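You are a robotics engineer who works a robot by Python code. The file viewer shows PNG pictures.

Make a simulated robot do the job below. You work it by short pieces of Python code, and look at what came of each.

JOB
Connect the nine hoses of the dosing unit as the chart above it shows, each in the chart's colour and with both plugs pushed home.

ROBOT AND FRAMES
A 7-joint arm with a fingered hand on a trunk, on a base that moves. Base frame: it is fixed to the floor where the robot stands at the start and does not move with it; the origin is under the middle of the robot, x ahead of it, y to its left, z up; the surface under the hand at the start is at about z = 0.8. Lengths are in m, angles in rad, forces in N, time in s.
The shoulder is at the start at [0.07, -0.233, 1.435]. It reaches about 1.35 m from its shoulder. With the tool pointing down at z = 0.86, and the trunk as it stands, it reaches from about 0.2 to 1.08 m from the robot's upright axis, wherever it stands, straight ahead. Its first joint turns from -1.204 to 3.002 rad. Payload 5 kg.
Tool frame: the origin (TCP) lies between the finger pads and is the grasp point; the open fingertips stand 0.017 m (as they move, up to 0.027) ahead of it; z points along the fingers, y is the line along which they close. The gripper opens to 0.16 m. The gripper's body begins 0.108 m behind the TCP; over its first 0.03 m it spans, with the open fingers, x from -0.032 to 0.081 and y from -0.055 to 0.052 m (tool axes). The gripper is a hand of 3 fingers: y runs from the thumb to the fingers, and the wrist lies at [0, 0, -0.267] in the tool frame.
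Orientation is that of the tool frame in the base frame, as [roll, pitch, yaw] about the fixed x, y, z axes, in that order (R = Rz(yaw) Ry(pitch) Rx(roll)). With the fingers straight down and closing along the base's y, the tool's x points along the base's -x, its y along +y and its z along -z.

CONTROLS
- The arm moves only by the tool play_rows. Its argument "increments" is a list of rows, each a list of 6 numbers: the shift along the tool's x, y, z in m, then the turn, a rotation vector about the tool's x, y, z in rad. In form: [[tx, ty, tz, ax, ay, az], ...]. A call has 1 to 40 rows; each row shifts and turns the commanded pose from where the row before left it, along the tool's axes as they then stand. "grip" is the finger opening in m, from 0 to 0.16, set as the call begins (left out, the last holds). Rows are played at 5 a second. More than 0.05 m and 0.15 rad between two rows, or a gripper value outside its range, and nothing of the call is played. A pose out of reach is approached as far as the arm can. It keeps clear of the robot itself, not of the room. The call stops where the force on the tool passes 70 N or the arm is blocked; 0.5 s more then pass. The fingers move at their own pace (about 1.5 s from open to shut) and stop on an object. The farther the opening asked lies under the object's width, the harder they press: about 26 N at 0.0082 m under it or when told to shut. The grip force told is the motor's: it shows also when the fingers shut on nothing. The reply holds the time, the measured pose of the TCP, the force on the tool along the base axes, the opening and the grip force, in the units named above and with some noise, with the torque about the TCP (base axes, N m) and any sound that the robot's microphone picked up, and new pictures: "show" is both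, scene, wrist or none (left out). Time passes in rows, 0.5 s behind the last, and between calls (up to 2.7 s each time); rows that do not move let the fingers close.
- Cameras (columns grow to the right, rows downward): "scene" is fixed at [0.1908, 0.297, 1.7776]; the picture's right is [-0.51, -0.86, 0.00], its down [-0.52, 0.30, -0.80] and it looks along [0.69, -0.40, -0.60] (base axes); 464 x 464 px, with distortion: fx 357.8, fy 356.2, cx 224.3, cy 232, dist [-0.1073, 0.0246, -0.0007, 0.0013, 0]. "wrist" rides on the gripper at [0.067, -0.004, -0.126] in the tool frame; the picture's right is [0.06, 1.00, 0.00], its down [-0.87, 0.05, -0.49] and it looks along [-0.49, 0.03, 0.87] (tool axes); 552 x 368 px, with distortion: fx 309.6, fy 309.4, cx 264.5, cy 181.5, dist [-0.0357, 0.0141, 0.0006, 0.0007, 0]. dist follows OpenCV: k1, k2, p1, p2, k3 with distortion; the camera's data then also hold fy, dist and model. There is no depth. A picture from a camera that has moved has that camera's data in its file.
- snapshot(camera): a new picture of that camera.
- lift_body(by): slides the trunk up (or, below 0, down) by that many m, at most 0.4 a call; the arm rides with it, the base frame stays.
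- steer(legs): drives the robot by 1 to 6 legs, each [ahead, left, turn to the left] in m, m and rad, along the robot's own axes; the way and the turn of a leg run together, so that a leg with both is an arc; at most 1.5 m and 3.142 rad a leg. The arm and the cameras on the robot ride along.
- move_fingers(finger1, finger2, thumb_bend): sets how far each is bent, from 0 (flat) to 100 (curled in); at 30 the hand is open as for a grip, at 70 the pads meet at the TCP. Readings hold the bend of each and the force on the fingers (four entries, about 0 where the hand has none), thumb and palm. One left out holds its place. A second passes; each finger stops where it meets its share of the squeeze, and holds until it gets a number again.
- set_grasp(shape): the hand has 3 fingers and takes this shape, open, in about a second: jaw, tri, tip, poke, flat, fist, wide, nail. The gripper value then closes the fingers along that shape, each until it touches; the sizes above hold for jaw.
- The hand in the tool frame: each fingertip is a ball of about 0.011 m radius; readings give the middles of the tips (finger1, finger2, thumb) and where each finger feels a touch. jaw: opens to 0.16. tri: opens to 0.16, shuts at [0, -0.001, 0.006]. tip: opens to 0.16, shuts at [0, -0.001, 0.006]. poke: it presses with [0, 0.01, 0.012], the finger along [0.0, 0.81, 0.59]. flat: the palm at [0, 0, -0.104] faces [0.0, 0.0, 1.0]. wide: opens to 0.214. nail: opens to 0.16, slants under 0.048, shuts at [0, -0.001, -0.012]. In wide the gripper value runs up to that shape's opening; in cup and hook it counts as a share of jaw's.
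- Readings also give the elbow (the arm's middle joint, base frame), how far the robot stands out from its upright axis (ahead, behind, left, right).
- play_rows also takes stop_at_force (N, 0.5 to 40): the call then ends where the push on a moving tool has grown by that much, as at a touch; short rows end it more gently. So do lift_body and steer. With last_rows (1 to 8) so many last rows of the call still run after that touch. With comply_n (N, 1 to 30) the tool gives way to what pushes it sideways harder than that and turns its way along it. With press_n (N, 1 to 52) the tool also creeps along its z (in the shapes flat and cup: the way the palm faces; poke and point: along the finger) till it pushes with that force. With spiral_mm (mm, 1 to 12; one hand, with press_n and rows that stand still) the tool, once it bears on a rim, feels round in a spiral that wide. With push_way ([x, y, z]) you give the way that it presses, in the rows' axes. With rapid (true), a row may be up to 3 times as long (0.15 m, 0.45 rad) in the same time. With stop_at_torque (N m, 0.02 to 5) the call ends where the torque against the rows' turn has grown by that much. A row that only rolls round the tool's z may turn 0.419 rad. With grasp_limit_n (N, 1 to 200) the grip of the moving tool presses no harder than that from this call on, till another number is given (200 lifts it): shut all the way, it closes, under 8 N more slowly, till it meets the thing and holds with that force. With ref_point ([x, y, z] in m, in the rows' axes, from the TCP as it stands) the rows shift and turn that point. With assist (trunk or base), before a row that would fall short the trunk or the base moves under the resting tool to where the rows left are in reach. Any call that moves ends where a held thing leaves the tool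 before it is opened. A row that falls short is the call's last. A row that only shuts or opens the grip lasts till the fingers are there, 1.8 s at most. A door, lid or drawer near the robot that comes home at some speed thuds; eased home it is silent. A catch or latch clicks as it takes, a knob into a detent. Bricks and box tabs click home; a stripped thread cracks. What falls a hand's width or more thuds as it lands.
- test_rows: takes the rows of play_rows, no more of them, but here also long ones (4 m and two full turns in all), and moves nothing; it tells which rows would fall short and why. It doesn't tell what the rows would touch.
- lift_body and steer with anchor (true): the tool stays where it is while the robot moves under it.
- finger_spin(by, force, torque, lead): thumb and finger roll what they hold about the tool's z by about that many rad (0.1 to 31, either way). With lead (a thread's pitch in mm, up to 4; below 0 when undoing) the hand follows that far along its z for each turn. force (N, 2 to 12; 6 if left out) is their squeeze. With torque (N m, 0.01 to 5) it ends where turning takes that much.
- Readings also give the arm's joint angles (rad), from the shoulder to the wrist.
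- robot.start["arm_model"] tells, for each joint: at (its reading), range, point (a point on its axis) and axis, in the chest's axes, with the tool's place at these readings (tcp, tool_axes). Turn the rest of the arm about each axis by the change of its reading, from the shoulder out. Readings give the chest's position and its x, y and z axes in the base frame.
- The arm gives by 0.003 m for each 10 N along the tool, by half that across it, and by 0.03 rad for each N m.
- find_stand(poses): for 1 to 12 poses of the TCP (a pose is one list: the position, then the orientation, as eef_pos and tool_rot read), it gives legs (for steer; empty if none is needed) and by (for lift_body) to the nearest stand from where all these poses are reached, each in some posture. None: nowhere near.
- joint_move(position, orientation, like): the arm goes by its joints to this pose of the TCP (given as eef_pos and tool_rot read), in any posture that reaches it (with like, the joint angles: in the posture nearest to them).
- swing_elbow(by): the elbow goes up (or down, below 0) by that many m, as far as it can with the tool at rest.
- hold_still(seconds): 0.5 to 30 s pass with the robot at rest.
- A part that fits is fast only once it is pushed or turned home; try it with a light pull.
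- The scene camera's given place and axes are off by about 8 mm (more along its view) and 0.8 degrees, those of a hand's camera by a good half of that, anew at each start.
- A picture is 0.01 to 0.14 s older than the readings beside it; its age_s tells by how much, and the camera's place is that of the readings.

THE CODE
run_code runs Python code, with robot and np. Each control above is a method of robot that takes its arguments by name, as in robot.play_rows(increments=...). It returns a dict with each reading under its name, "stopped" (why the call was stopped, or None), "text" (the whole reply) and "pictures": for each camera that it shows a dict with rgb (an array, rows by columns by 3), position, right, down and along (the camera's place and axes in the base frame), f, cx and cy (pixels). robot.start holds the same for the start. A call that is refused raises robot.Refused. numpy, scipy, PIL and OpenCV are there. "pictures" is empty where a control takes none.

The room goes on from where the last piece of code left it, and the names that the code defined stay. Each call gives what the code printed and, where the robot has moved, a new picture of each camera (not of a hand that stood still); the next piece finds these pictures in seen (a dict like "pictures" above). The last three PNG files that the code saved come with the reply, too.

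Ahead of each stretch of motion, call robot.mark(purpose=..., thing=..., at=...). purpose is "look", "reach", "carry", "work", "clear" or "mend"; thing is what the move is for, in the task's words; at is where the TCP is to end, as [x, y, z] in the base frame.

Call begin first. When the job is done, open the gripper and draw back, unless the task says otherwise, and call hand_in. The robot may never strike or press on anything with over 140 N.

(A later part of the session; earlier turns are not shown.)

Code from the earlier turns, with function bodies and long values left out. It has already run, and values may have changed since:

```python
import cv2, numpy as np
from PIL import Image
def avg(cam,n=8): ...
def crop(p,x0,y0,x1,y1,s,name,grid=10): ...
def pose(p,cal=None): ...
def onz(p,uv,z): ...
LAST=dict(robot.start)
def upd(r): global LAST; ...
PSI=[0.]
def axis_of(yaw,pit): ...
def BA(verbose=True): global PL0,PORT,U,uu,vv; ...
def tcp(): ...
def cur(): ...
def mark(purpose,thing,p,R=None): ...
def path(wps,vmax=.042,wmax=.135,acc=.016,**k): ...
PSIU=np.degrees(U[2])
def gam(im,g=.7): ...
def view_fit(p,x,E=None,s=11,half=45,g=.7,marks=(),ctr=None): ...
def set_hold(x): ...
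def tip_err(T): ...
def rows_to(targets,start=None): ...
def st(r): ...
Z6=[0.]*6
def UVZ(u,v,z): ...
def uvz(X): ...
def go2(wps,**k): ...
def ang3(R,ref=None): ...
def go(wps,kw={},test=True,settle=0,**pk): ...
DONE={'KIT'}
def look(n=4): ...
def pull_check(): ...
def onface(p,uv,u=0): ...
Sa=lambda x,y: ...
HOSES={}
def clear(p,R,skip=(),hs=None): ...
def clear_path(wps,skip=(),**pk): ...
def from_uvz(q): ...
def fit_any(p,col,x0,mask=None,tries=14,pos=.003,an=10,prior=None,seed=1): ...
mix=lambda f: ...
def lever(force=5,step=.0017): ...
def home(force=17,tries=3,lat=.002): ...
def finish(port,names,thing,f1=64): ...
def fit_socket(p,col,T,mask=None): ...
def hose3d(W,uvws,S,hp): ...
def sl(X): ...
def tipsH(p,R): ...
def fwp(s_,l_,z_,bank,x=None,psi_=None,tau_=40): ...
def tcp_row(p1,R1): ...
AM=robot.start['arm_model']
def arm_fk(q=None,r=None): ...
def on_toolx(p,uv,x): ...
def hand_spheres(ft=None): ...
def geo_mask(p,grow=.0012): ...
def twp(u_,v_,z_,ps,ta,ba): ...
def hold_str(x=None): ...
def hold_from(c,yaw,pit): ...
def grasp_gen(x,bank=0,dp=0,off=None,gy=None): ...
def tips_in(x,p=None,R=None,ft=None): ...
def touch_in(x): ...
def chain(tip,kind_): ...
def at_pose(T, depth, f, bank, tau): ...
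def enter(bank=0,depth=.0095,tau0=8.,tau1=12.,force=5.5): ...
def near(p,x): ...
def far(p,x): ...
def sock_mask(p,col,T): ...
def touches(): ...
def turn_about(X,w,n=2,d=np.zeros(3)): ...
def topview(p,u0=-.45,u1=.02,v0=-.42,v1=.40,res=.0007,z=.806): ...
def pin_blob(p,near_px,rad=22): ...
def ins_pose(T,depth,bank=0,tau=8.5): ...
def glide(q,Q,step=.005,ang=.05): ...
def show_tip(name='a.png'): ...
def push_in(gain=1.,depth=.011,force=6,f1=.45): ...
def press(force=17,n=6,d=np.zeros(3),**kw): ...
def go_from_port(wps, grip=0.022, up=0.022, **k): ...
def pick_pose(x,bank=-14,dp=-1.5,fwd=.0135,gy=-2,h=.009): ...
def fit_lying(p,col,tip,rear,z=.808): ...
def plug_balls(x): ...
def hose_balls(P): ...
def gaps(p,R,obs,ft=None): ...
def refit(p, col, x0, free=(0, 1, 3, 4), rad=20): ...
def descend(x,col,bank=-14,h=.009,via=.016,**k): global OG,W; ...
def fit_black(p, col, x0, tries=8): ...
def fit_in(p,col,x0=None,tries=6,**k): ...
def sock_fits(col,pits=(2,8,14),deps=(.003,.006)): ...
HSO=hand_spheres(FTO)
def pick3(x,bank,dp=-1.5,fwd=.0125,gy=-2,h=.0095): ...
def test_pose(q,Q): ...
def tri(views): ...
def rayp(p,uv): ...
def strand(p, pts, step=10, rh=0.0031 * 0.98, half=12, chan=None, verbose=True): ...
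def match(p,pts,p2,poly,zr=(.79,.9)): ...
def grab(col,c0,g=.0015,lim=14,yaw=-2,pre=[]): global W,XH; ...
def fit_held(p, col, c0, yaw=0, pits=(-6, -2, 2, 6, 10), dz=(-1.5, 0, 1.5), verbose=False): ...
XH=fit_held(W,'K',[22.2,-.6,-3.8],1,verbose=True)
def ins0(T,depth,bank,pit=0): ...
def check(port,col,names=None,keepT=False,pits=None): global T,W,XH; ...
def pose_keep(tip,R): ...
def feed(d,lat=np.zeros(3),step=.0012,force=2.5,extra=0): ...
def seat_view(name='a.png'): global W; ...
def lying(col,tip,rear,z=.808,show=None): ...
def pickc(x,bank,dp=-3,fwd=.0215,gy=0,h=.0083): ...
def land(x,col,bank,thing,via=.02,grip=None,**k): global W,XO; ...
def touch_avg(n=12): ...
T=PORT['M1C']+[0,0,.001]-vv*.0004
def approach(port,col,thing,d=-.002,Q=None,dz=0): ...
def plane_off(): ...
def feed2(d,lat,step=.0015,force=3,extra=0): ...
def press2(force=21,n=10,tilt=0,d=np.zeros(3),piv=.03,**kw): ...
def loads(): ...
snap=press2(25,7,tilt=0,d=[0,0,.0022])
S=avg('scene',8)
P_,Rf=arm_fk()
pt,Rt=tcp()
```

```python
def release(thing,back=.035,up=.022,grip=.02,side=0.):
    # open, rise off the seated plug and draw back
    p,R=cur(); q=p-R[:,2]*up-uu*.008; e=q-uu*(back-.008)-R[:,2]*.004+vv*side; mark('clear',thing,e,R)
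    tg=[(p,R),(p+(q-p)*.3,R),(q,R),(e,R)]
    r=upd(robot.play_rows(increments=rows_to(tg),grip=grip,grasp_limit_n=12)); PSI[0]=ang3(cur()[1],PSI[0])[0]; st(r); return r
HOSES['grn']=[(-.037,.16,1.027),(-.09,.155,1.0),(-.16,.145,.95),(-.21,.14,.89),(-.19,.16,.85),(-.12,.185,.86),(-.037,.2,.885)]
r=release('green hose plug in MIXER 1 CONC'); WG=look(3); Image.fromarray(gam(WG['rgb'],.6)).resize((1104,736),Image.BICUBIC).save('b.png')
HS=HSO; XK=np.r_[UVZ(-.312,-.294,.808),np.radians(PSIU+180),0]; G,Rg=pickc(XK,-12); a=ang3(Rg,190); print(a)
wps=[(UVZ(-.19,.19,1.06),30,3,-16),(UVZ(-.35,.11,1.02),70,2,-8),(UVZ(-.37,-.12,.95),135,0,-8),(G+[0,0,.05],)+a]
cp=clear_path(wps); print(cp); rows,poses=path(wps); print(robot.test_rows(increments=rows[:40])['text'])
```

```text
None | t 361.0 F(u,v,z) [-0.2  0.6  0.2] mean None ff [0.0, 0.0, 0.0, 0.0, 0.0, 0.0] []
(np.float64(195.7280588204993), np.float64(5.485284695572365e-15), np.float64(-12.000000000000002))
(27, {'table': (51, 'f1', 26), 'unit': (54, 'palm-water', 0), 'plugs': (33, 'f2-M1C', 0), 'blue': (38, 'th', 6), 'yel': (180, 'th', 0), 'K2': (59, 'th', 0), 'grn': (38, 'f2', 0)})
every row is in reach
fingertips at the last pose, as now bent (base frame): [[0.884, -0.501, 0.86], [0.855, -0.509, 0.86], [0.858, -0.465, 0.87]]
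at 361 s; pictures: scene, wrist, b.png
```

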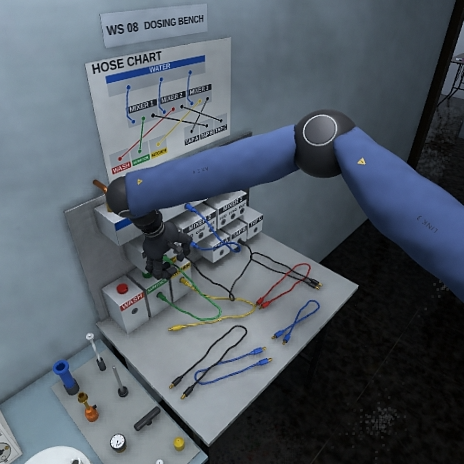

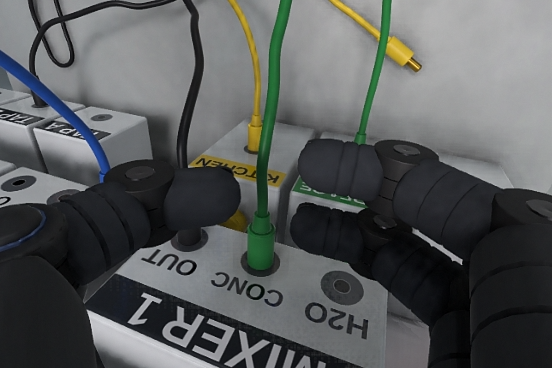

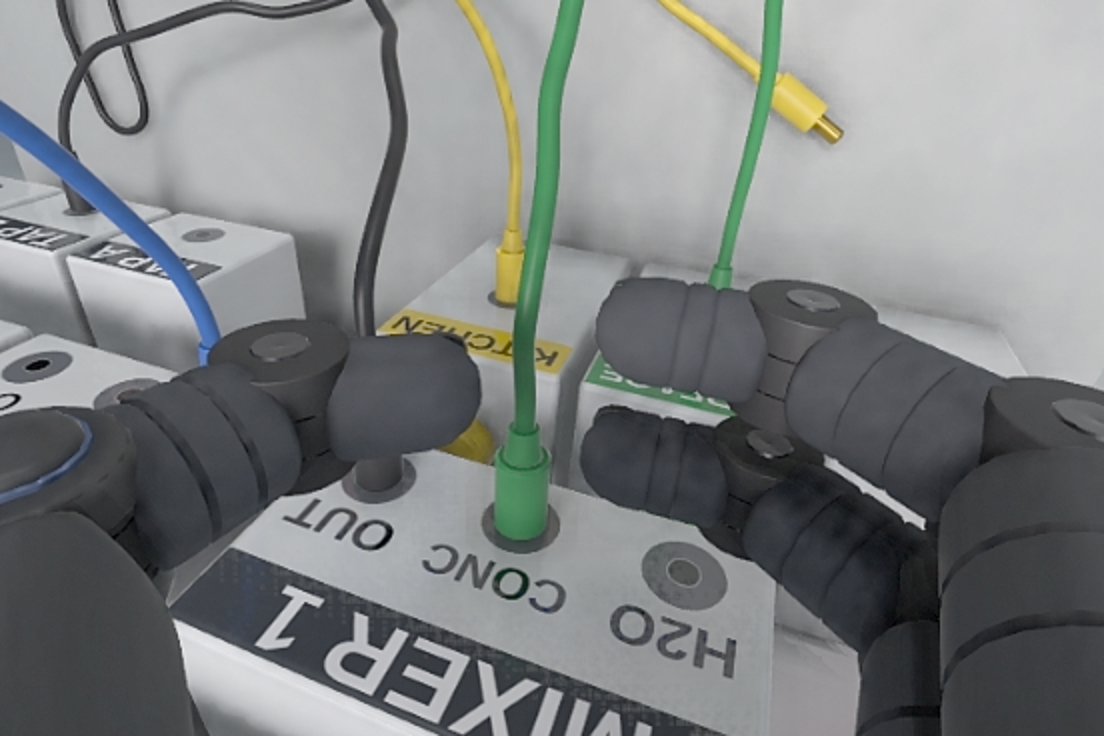

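```python
mark('reach','black hose plug (for TAP A)',G,Rg)
r=go2(wps,settle=1); W=look(4); Image.fromarray(gam(W['rgb'],.6)).resize((1104,736),Image.BICUBIC).save('a.png'); print(LAST['joint angles'])
```

```text
28 rows; err mm [ 1.3  0.8 -0.5] ang [195.5   0.2 -12.1] | None t 366.9 F [0.2, 0.4, 0.0] ff [0.1, 0.1, 0.0, 0.0, 0.0, 0.1] 
[1.738, 0.773, -2.288, 1.253, -0.969, 0.492, -2.873]
at 367 s; pictures: scene, wrist, a.png
```

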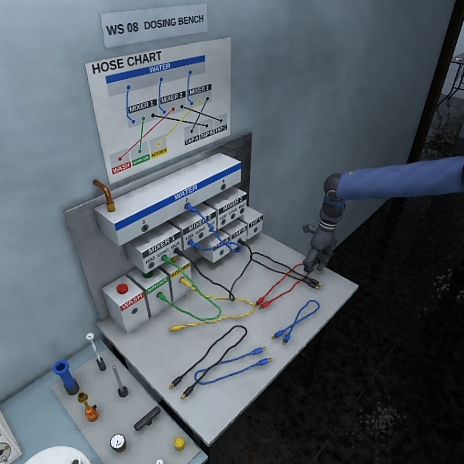

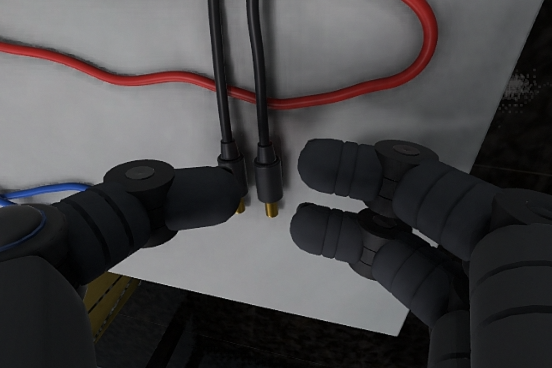

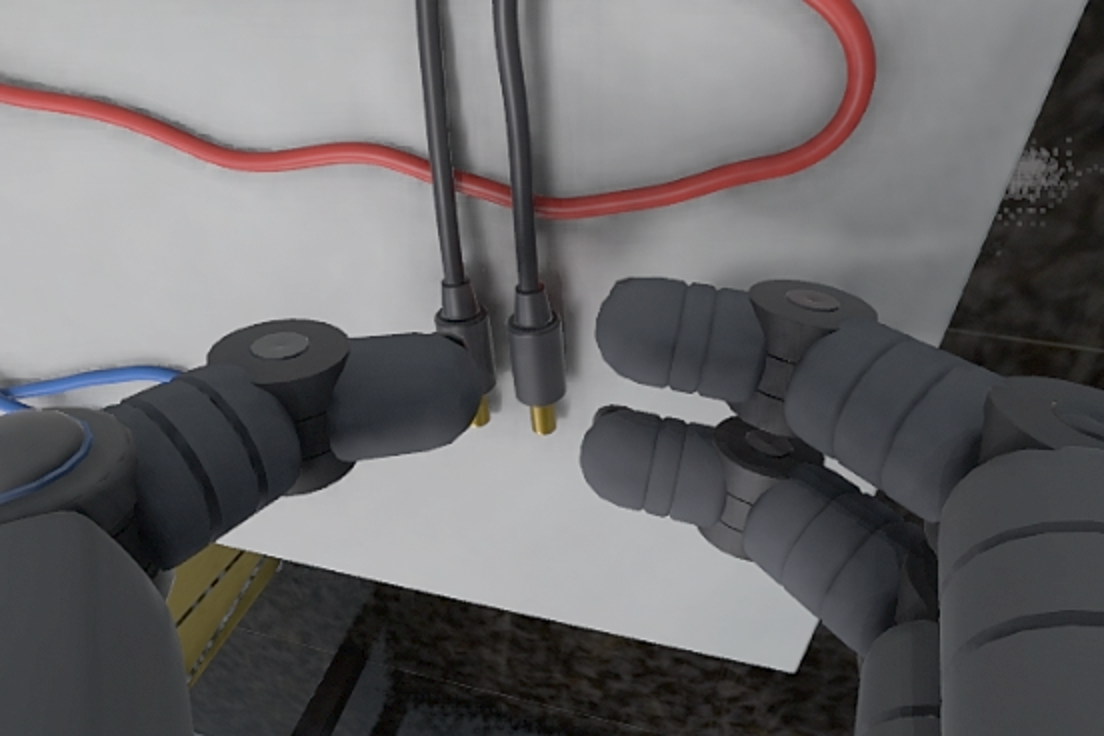

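```python
DS=.988
XK=lying('K',(272,216),(265,144),z=.8085,show='a.png'); XN=lying('K',(241,212),(227,141),z=.8085,show='b.png')
a_=axis_of(XK[3],0); l_=np.cross([0,0,1.],a_); d=XN[:3]-XK[:3]; print('neighbour ahead, left (mm)',d@a_*1000,d@l_*1000)
RED=[onz(W,[uv],.8035) for uv in [(150,78),(185,77),(220,88),(250,98),(280,104),(330,96),(395,82)]]; print([((q-XK[:3])@np.stack([a_,l_],1)*1000).round() for q in RED])
```

```text
plug uvz [-0.315  -0.2848  0.8055] yaw,pitch [-155.7   -4.1] fit 0.15 67 79 in hand (array([ 28.9,   1.8, -59.7]), array([9.4, 0.5]))
   near [-0.3139 -0.2851  0.8075] rel -171.4
plug uvz [-0.3163 -0.2623  0.8054] yaw,pitch [-155.4   -2.2] fit 0.19 47 59 in hand (array([ 30.5, -20.1, -64.4]), array([9.3, 2.4]))
   near [-0.3151 -0.2629  0.8073] rel -171.2
neighbour ahead, left (mm) -2.0502809113457032 -22.105353302515113
[array([-62., -65.]), array([-61., -43.]), array([-54., -23.]), array([-48.,  -7.]), array([-44.,  10.]), array([-47.,  36.]), array([-53.,  67.])]
at 367 s; pictures: a.png, b.png
```

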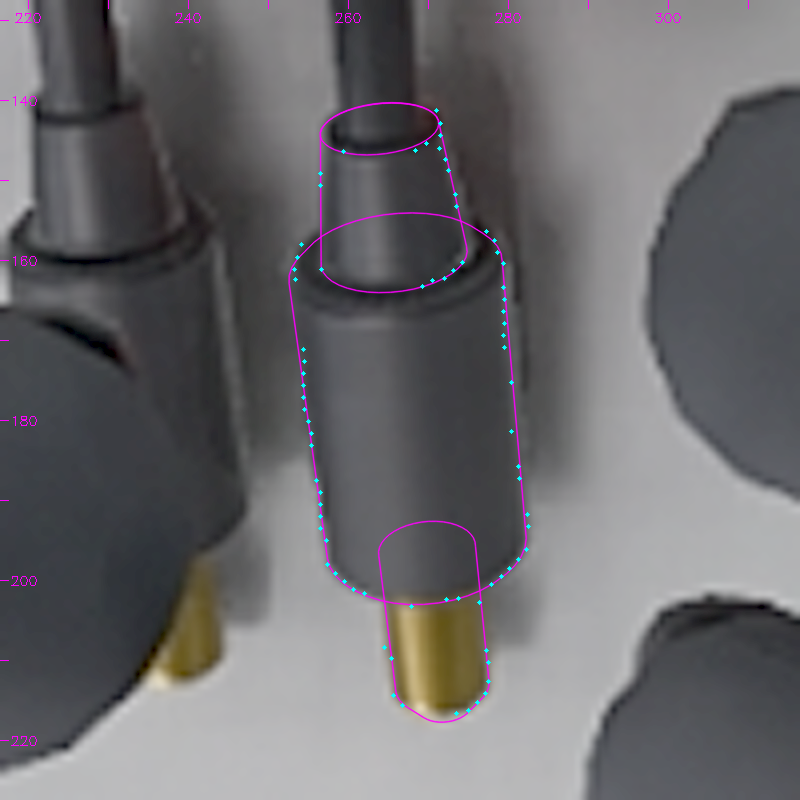

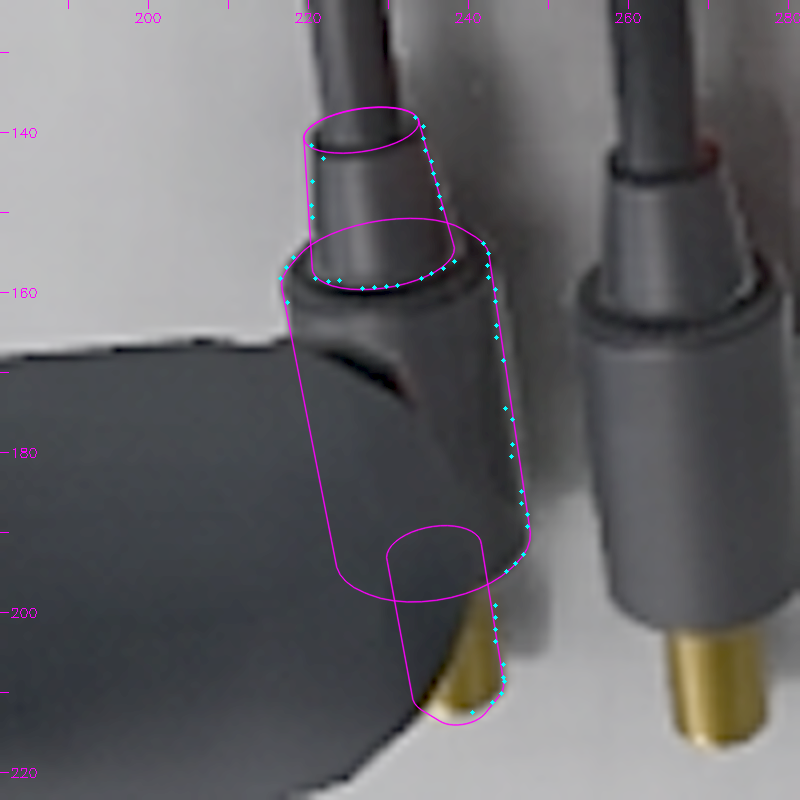

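```python
XK[2]=.8085; XK[4]=np.radians(-3); XK[:3]+=l_*.001
def land(x,col,bank,thing,via=.02,grip=None,z=None,**k):
    global W,XO,DST
    G,Rg=pickc(x,bank,**k); a=ang3(Rg,PSI[0]); mark('reach',thing,G,Rg)
    r=go2([(G-Rg[:,2]*via,)+a,(G,)+a],kw=dict(grip=grip) if grip else {},vmax=.018,acc=.008,settle=1); relook(x,col,z)
def relook(x,col,z=None):
    global W,XO,DST
    W=look(3); c,(yw,pt)=hold_str(x); o=fit_held(W,col,c,yw,pits=(pt-4,pt,pt+4),dz=(-1,0,1)); XO=o[0].copy(); t=pose(W)[1]
    zz=z or .8+.0078+.013*abs(np.sin(XO[4])); DST=(zz-t[2])/(XO[2]-t[2]); XO[:3]=t+(XO[:3]-t)*DST
    print('on the table: scale',round(DST,3),uvz(XO[:3]),'pitch',round(np.degrees(XO[4]),1),hold_str(XO),tips_in(XO))
    Image.fromarray(view_fit(W,o[0],o[1],s=7,half=65,g=.5)).save('a.png')
land(XK,'K',-12,'black hose plug (for TAP A)',grip=.016,gy=3,h=.0078); print(LAST['joint angles'],LAST.get('touch'))
```

```text
7 rows; err mm [-1.7 -1.1 -0. ] ang [201.7  -2.6 -12.2] | None t 368.3 F [0.9, -0.2, 2.6] ff [0.0, 0.0, 0.0, 0.0, 2.4, 0.0] 
fit 86.5 0.21 76 95 hold (array([21.6,  0.5, -6.4]), array([2.6, 0.4]))
on the table: scale 0.985 [-0.3151 -0.2866  0.8091] pitch -5.7 (array([21.3,  0.5, -6. ]), array([2.6, 0.4])) {'rear': [-34.9, 20.0, 0.6], 'front': [-5.3, 18.5, 2.6], 'thumb': [-21.5, -17.5, 11.1]}
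[1.679, 0.775, -2.29, 1.265, -0.878, 0.45, -2.943] [None, None, [-0.0078, -0.021, -0.0037]]
at 368 s; pictures: scene, wrist, a.png
```

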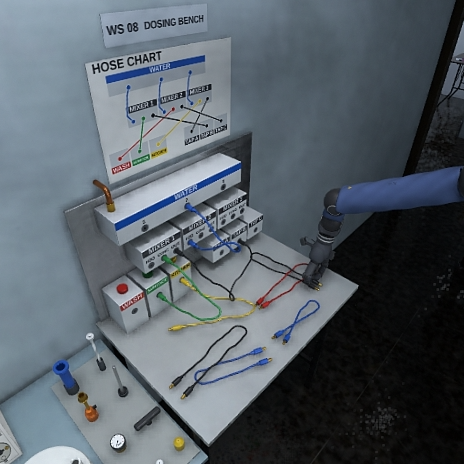

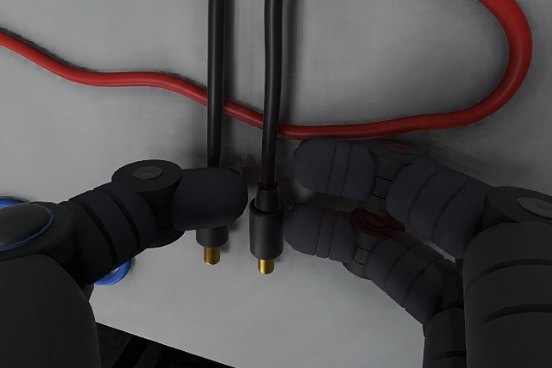

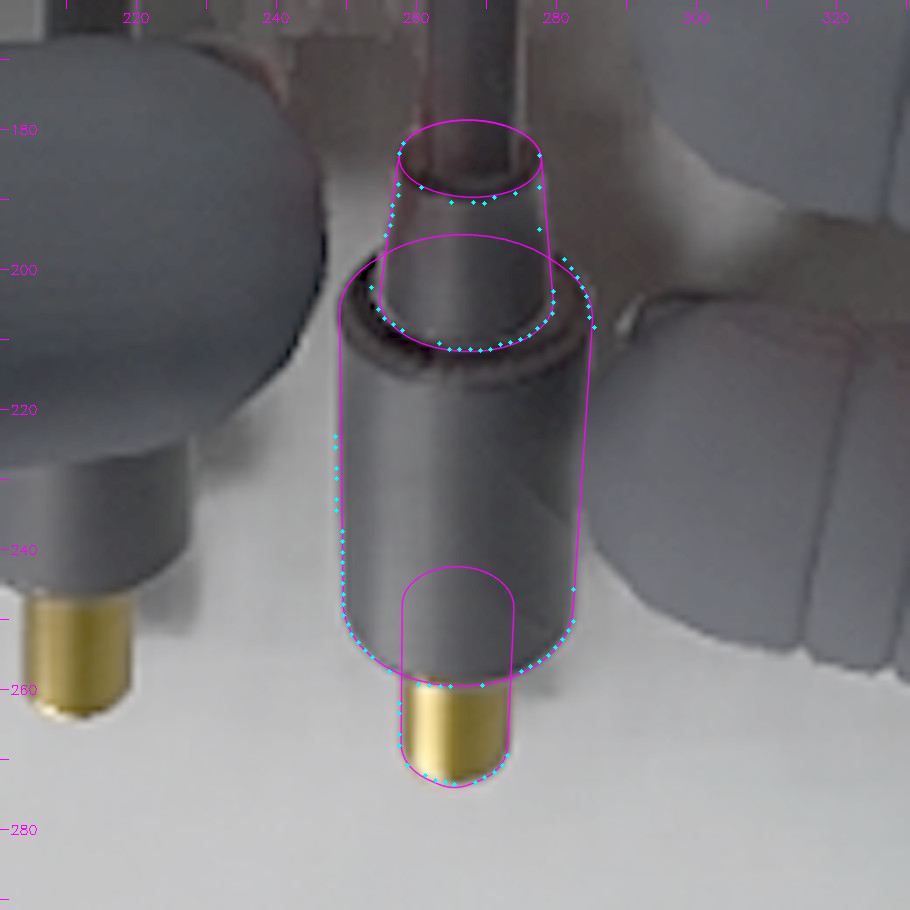

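```python
def shut(col,n=6,lim=14):
    global W,XH
    r=upd(robot.play_rows(increments=[Z6]*n,grip=0,grasp_limit_n=lim)); st(r); print(r['fingertips'],r['opening'],r['finger_force'],r.get('touch'))
    c,(yw,pt)=hold_str(XO); W=look(4); XH=fit_held(W,col,[c[0],-1.5,c[2]],1,pits=(pt-3,pt+1,pt+5),dz=(-1,0,1)); set_hold(near(W,XH[0]))
    Image.fromarray(view_fit(W,XH[0],XH[1],s=7,half=65,g=.5)).save('a.png')
DS=.98; shut('K')
```

```text
None | t 370.4 F(u,v,z) [0.2 0.4 1.6] mean [0.62, -0.25, 1.49] ff [0.1, 4.6, 0.0, 0.1, 8.1, 0.0] []
[[0.0148, 0.0067, -0.0114], [-0.0147, 0.0128, -0.0124], [0.0002, -0.0148, -0.0131]] 0.0014 11.4 [None, [-0.0159, 0.0048, -0.0069], [-0.0039, -0.008, -0.0038]]
fit 64.5 0.13 54 63 hold (array([20.7, -2.6, -5.6]), array([1.4, 1.5]))
at 370 s; pictures: scene, wrist, a.png
```

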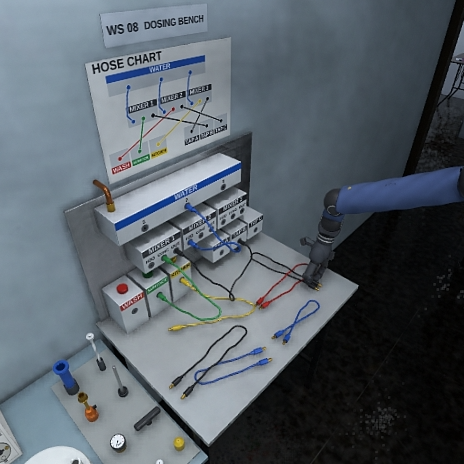

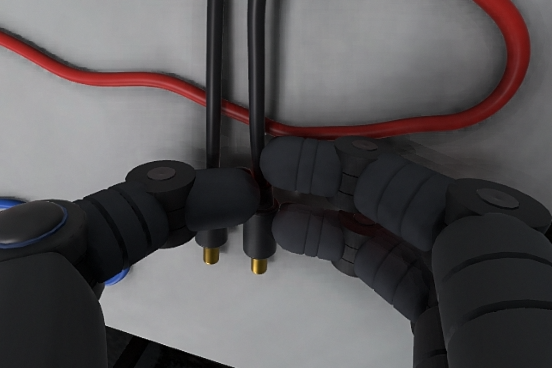

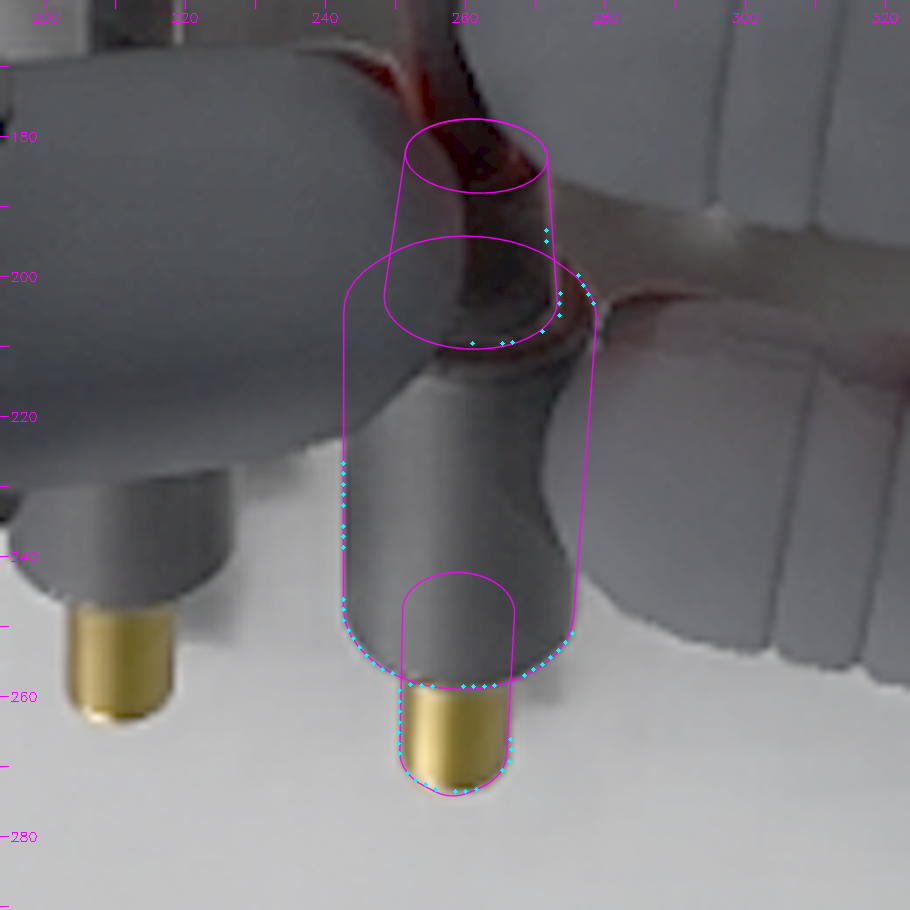

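```python
HS=hand_spheres(); T=PORT['TA']+[0,0,.001]-vv*.0004
q,Q=ins0(T,-.009,3,2); p,R=cur(); a=ang3(Q,15); print(a,clear(*ins0(T,.0157,3,3)))
wps=[(p+[0,0,.05],PSI[0]-5,0,-10),(UVZ(-.27,-.21,.925),110,2,-3),(UVZ(-.18,-.11,.925),35,4,2),(q-uu*.035+[0,0,.006],)+a,(q,)+a]
cp=clear_path(wps); print(cp)
if all(v[0]>=8 for k,v in cp[1].items() if k not in('K2','yel')):
    mark('carry','black hose plug to TAP A',q,Q)
    r=go(wps,vmax=.038,settle=1); print(r['fingertips'],r.get('touch')); check('TA','K'); print(uvz(arm_fk()[0][4]),LAST['joint angles'])
```

```text
(np.float64(14.32744216298006), np.float64(3.397284789281116), np.float64(3.0461161440370463)) {'table': (80, 'f1'), 'unit': (6, 'f2-TA'), 'plugs': (36, 'th-TB'), 'blue': (95, 'palm'), 'yel': (123, 'f1'), 'K2': (39, 'th'), 'grn': (191, 'f1')}
(28, {'table': (14, 'f2', 0), 'unit': (29, 'palm-M3', 27), 'plugs': (41, 'th-TB', 27), 'blue': (96, 'palm', 26), 'yel': (103, 'f1', 24), 'K2': (34, 'th', 26), 'grn': (176, 'f2', 23)})
29 rows; err mm [-1.4  0.6 -1. ] ang [14.9  3.4  2.9] | None t 376.5 F [0.0, 0.5, -0.2] ff [0.0, 7.9, 0.1, 0.1, 12.5, 0.1] 
[[0.0151, 0.0049, -0.0117], [-0.0144, 0.0126, -0.0107], [0.0, -0.0136, -0.0132]] [None, [-0.0165, 0.0051, -0.0053], [-0.0048, -0.0061, -0.0044]]
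fit 61.5 0.15 46 51 hold (array([21.3, -2.4, -6.9]), array([0.7, 1.4]))
ports [('TA', array([ 0.6, -2.4]), 1.013, 41)] offset u,v,z [-1.8  0.3 -0.1]
tip err (array([-7.8,  0.7, -1.2]), array([-0.2,  1.8])) {'rear': [-36.1, 7.4, 6.5], 'front': [-6.5, 14.7, 6.7], 'thumb': [-21.2, -11.4, 7.5]}
[-0.0887 -0.0869  1.2443] [1.552, 0.326, -1.887, 0.808, -1.246, 0.236, 0.269]
at 377 s; pictures: scene, wrist, a.png
```

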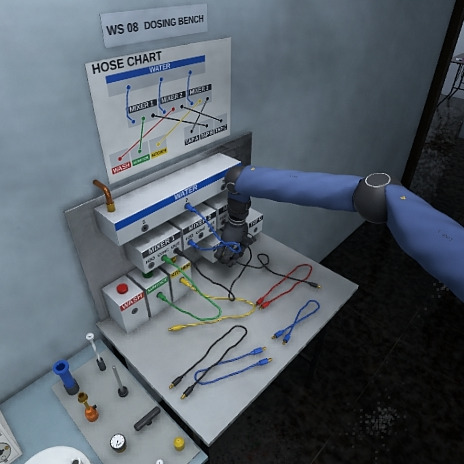

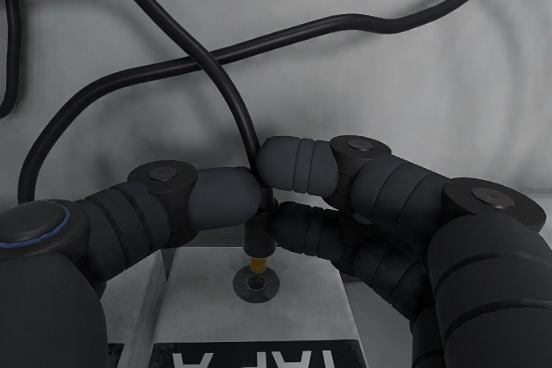

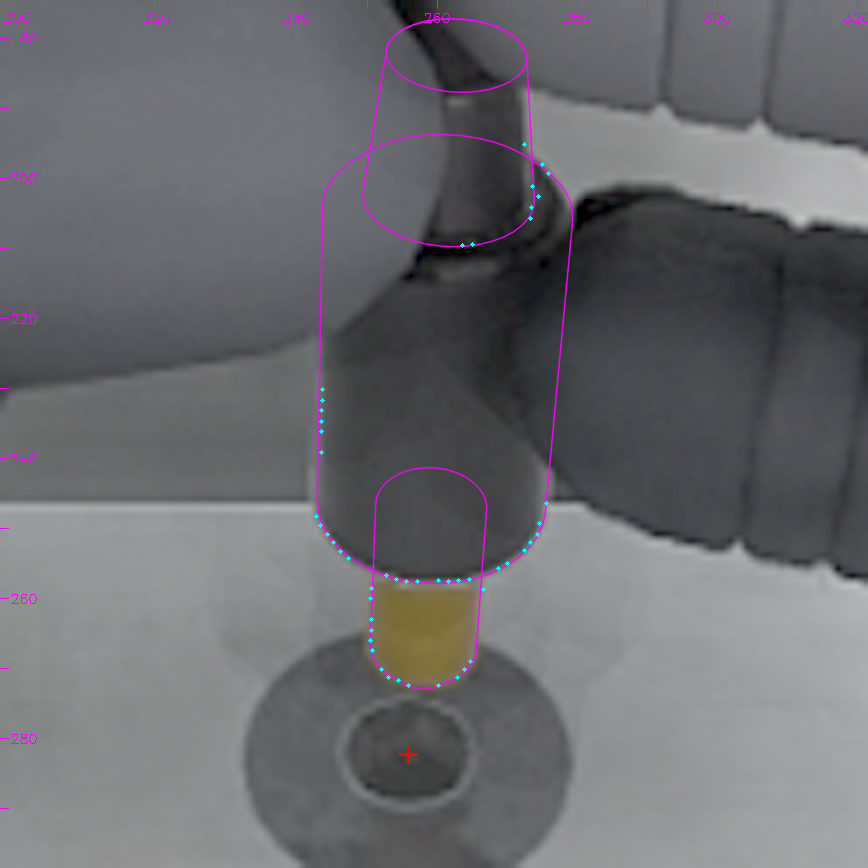

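```python
approach('TA','K','black hose plug into TAP A',d=-.0015); e=plane_off()
```

```text
None | t 377.5 F(u,v,z) [-0.4  0.1 -0.3] mean None ff [0.0, 7.9, 0.0, 0.1, 12.5, 0.0] []
fit 64.5 0.12 47 48 hold (array([21.6, -2.5, -7.3]), array([1., 2.]))
ports [('TA', array([ 0.2, -2.3]), 1.016, 40)] offset u,v,z [-2.   0.   0.2]
tip err (array([-1.7,  0. , -0.2]), array([0.1, 2.5])) {'rear': [-36.2, 7.7, 7.3], 'front': [-6.6, 14.9, 7.2], 'thumb': [-21.5, -11.1, 8.2]}
offset if at the face (v,z) [ 0.1 -2.1]
at 378 s; pictures: scene, wrist, a.png
```

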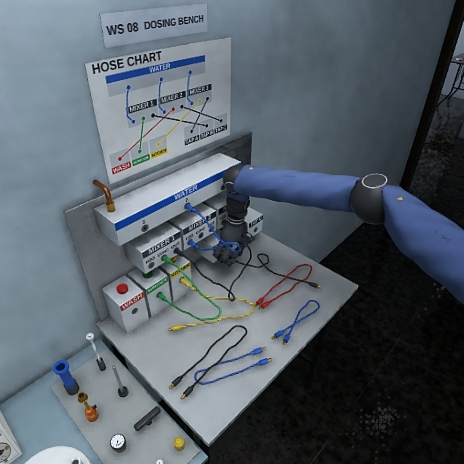

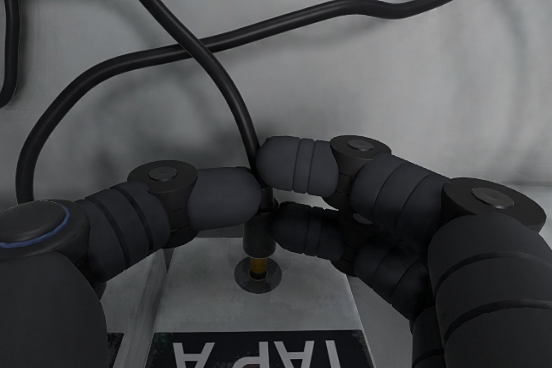

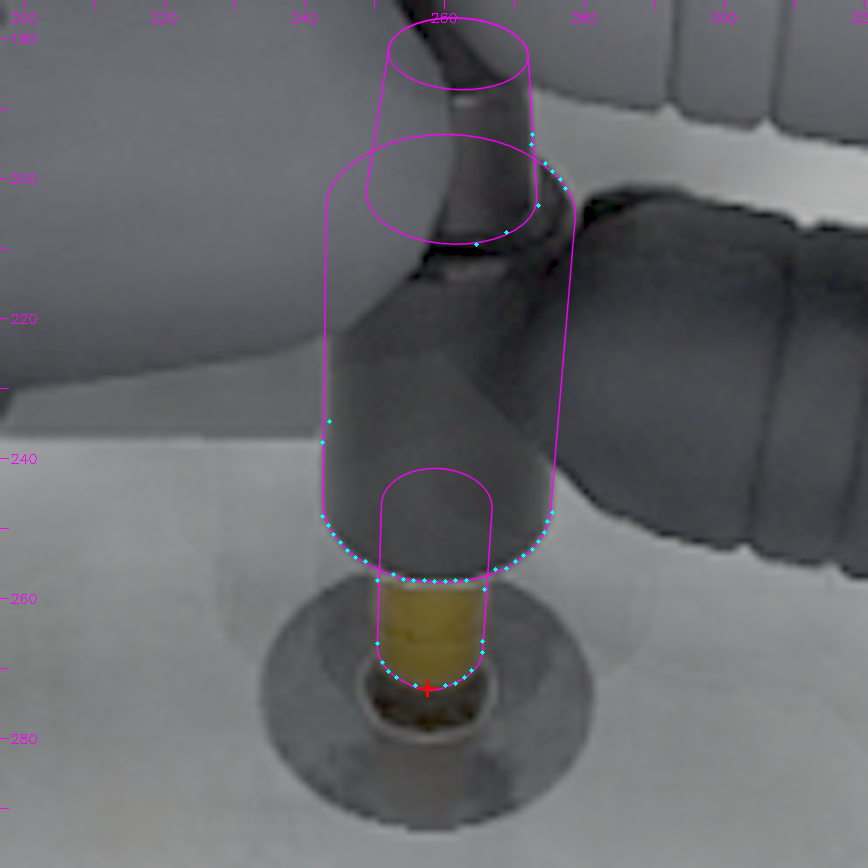

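```python
r=feed(.0105,np.zeros(3),step=.0015,force=3); seat_view(); print(touches(),uvz(arm_fk()[0][4]))
```

```text
stopped in row 6: the force on the tool changed by as much as was asked; the commanded pose now lies on the row's line, as far along as the tool got | t 379.2 F(u,v,z) [ 0.4 -0.4  0.8] mean None ff [0.0, 8.4, 0.0, 0.0, 13.1, 0.0] []
moved [ 9.1 -0.5 -0.5] tip [ 7.4 -0.9 -0.5]
[None, [-25.6, 6.4, 1.0], [-37.3, -3.5, -3.6]] [-0.0771 -0.0857  1.2449]
at 379 s; pictures: scene, wrist, a.png
```

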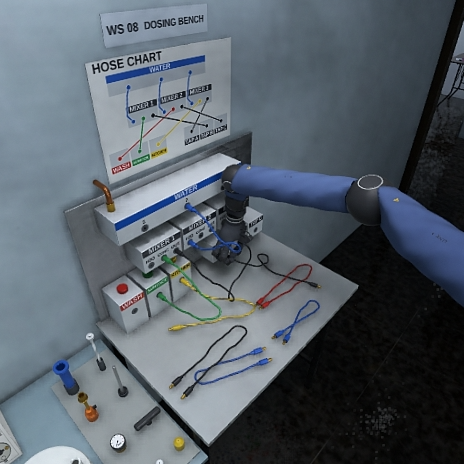

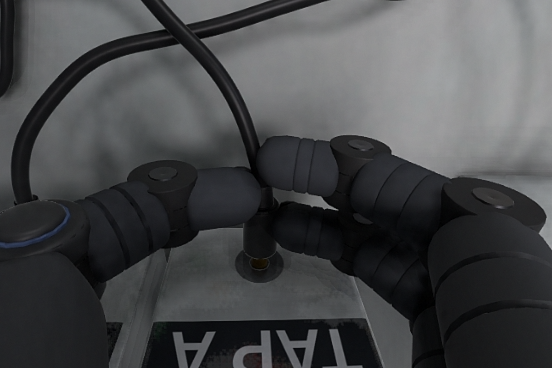

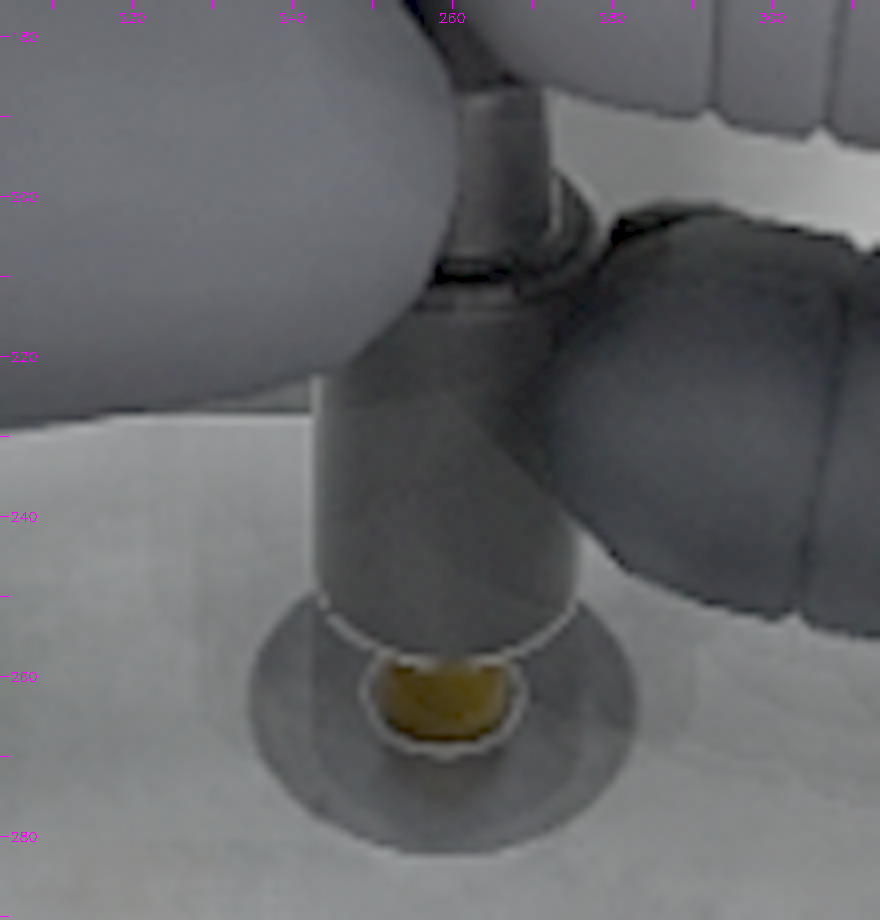

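```python
snap=press2(23,10,tilt=1.6,d=[0,0,.002],grasp_limit_n=20); print(snap); seat_view(); loads(); print(uvz(arm_fk()[0][4]))
```

```text
None | t 381.3 F(u,v,z) [-22.3   1.9   1.9] mean [-14.71, -2.49, 0.59] ff [0.1, 12.9, 0.1, 0.0, 27.0, 0.1] [('heard', 'snap')]
  moved [11.2 -0.2  1.3] [None, [-12.9, 7.9, -0.2], [-26.3, -4.0, -1.6]] (6, 'f2-TA')
True
F [-14.8   1.6   0.6] M about the mouth [-0.006  0.047 -0.024] hand [14.6  4.4  2.9] tip (array([18.7, -1. ,  1.5]), array([-0.3,  3.5]))
[-0.0715 -0.0861  1.2437]
at 381 s; pictures: scene, wrist, a.png
```

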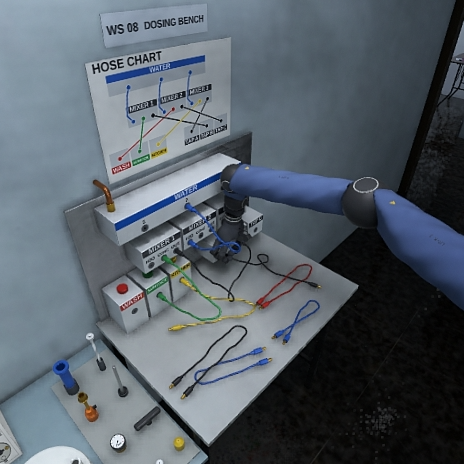

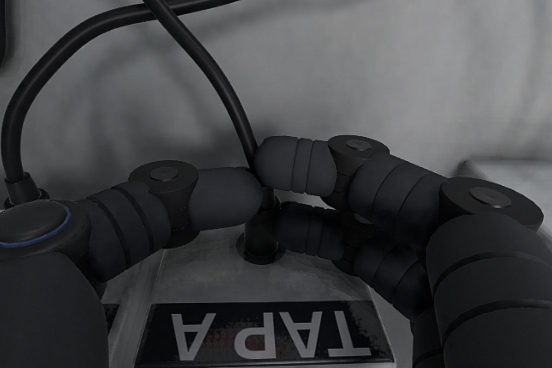

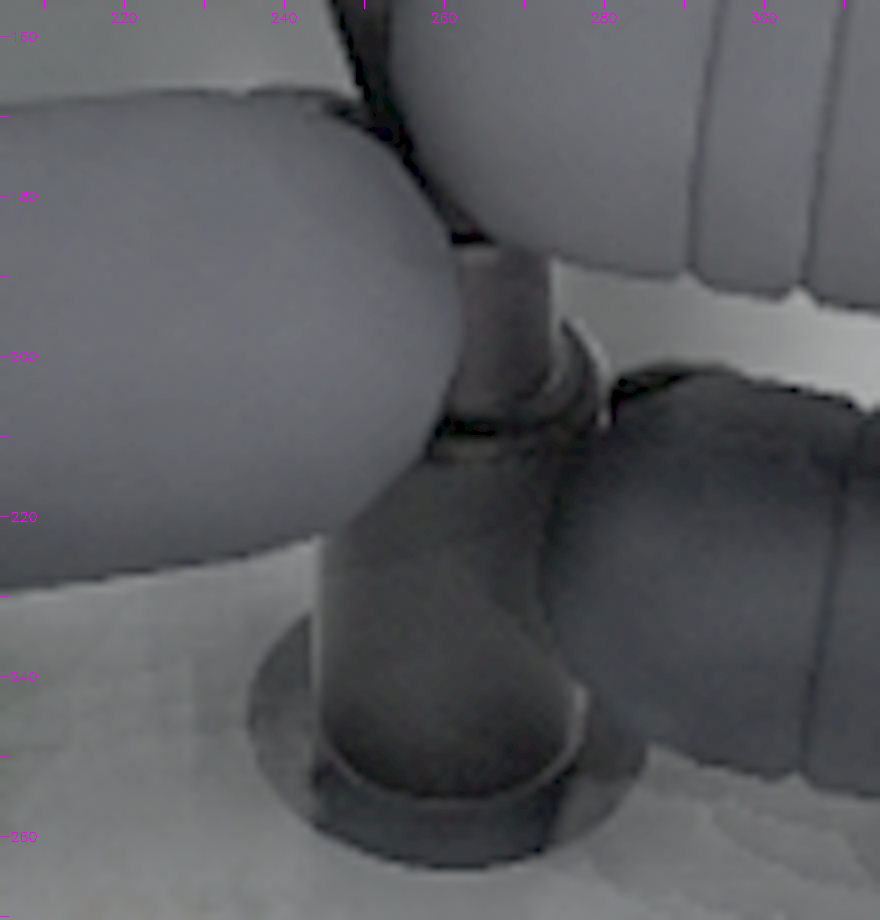

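```python
r=pull_check(); DONE.add('TA'); r=release('black hose plug in TAP A')
W=look(3); S=avg('scene',8); Image.fromarray(gam(topview(S),.8)).save('b.png'); Image.fromarray(gam(crop(S,215,215,345,335,8,None),.7)).save('c.png')
```

```text
None | t 382.7 F(u,v,z) [ 4.  2. -2.] mean [1.0, 1.03, 0.12] ff [0.0, 11.5, 0.0, 0.0, 18.4, 0.0] []
  pull moved -4.6
None | t 385.1 F(u,v,z) [-0.5  1.2 -0.6] mean None ff [0.0, 0.1, 0.0, 0.0, 0.0, 0.0] []
at 385 s; pictures: scene, wrist, b.png, c.png
```

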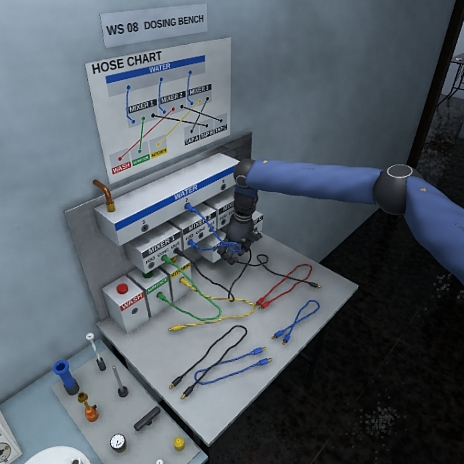

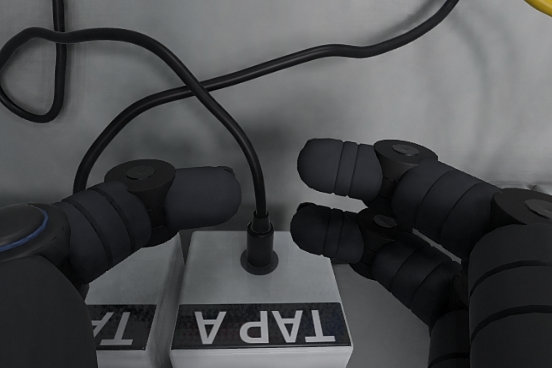

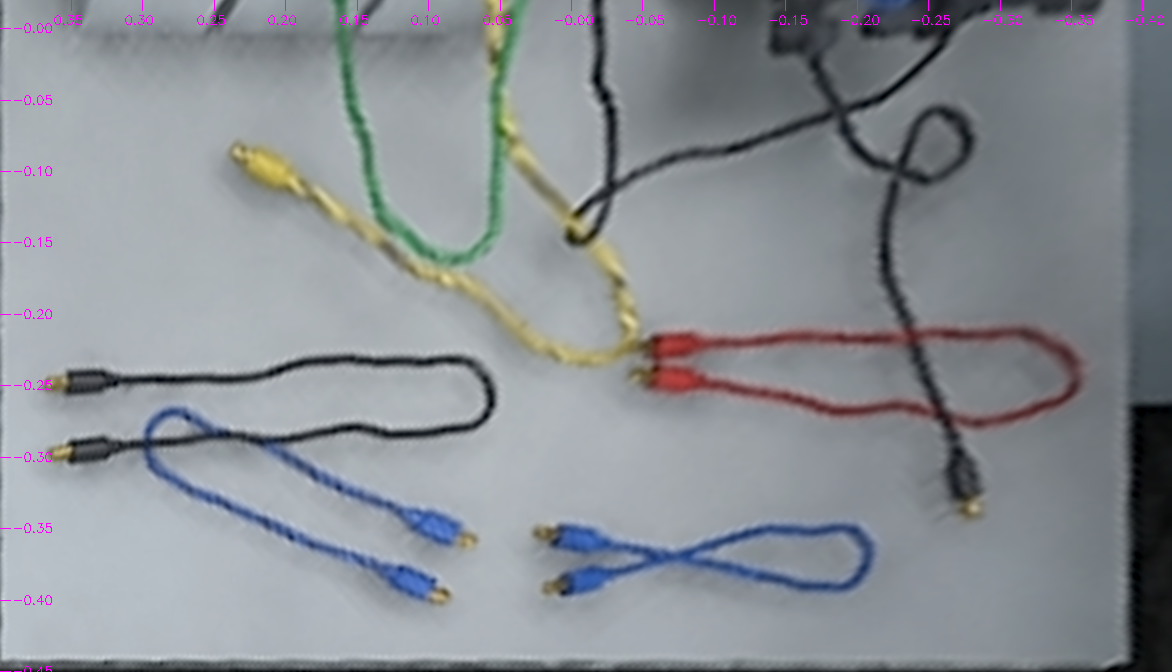

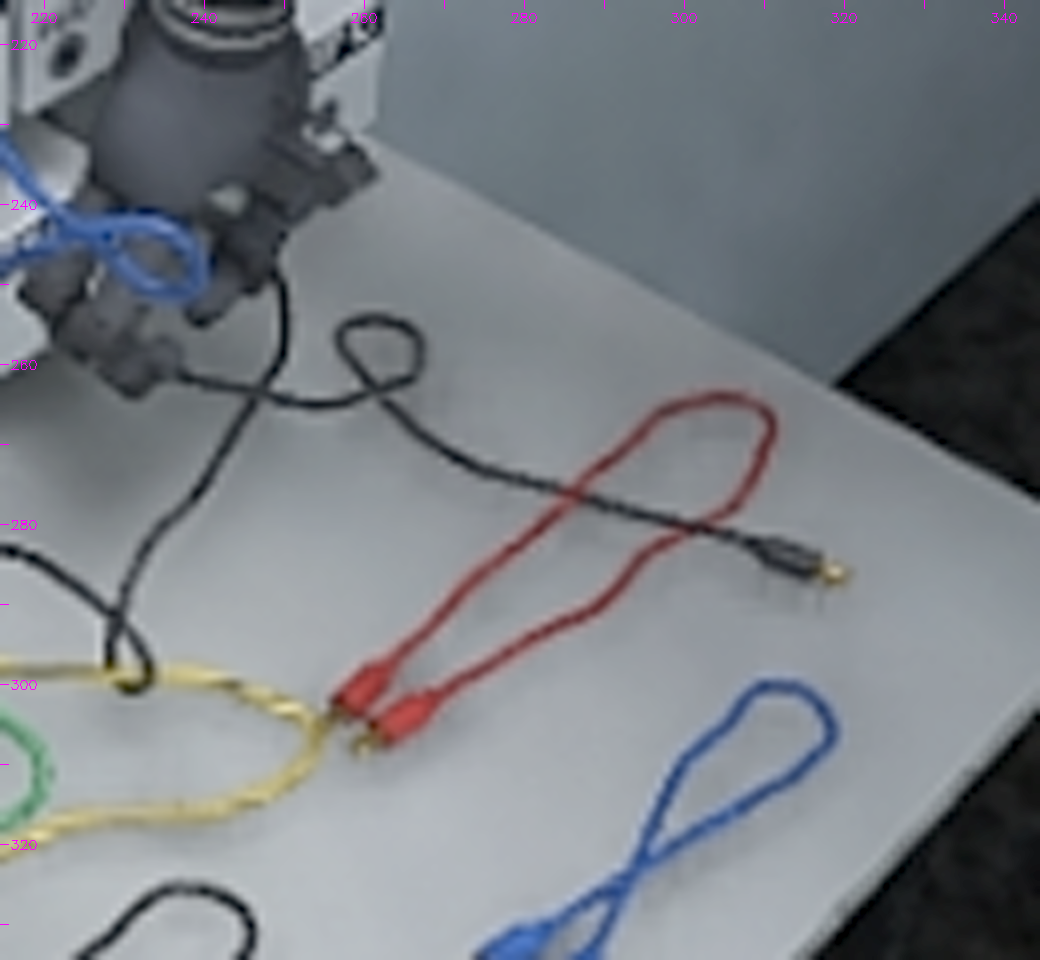

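```python
Image.fromarray(gam(crop(W,215,195,305,290,9,None),.5)).save('a.png')
HS=HSO; HOSES['K1']=[(-.037,-.1,.888),(-.08,-.11,.875),(-.12,-.16,.85),(-.12,-.22,.83),(-.08,-.25,.82)]
for hd in(190,194,198,202):
    XK=np.r_[UVZ(-.312,-.274,.808),np.radians(PSIU+hd),0]; G,Rg=pickc(XK,0); a=ang3(Rg,200)
    wps=[(UVZ(-.15,-.13,.93),45,2,2),(UVZ(-.27,-.22,.9),150,0,0),(G+[0,0,.045],)+a,(G,)+a]; rows,poses=path(wps); print(hd,len(rows),robot.test_rows(increments=rows[:40])['text'][:330].split('\n')[0])
for hd in(-162,-158):
    XK=np.r_[UVZ(-.312,-.274,.808),np.radians(PSIU+hd),0]; G,Rg=pickc(XK,0); a=ang3(Rg,-150)
    wps=[(UVZ(-.15,-.13,.93),-10,2,2),(UVZ(-.27,-.22,.9),-100,0,0),(G+[0,0,.045],)+a,(G,)+a]; rows,poses=path(wps); print(hd,len(rows),robot.test_rows(increments=rows[:40])['text'][:330].split('\n')[0])
```

```text
190 29 every row is in reach
194 29 every row is in reach
198 30 every row is in reach
202 30 every row is in reach
-162 25 every row is in reach
-158 24 every row is in reach
at 385 s; pictures: scene, wrist, a.png
```

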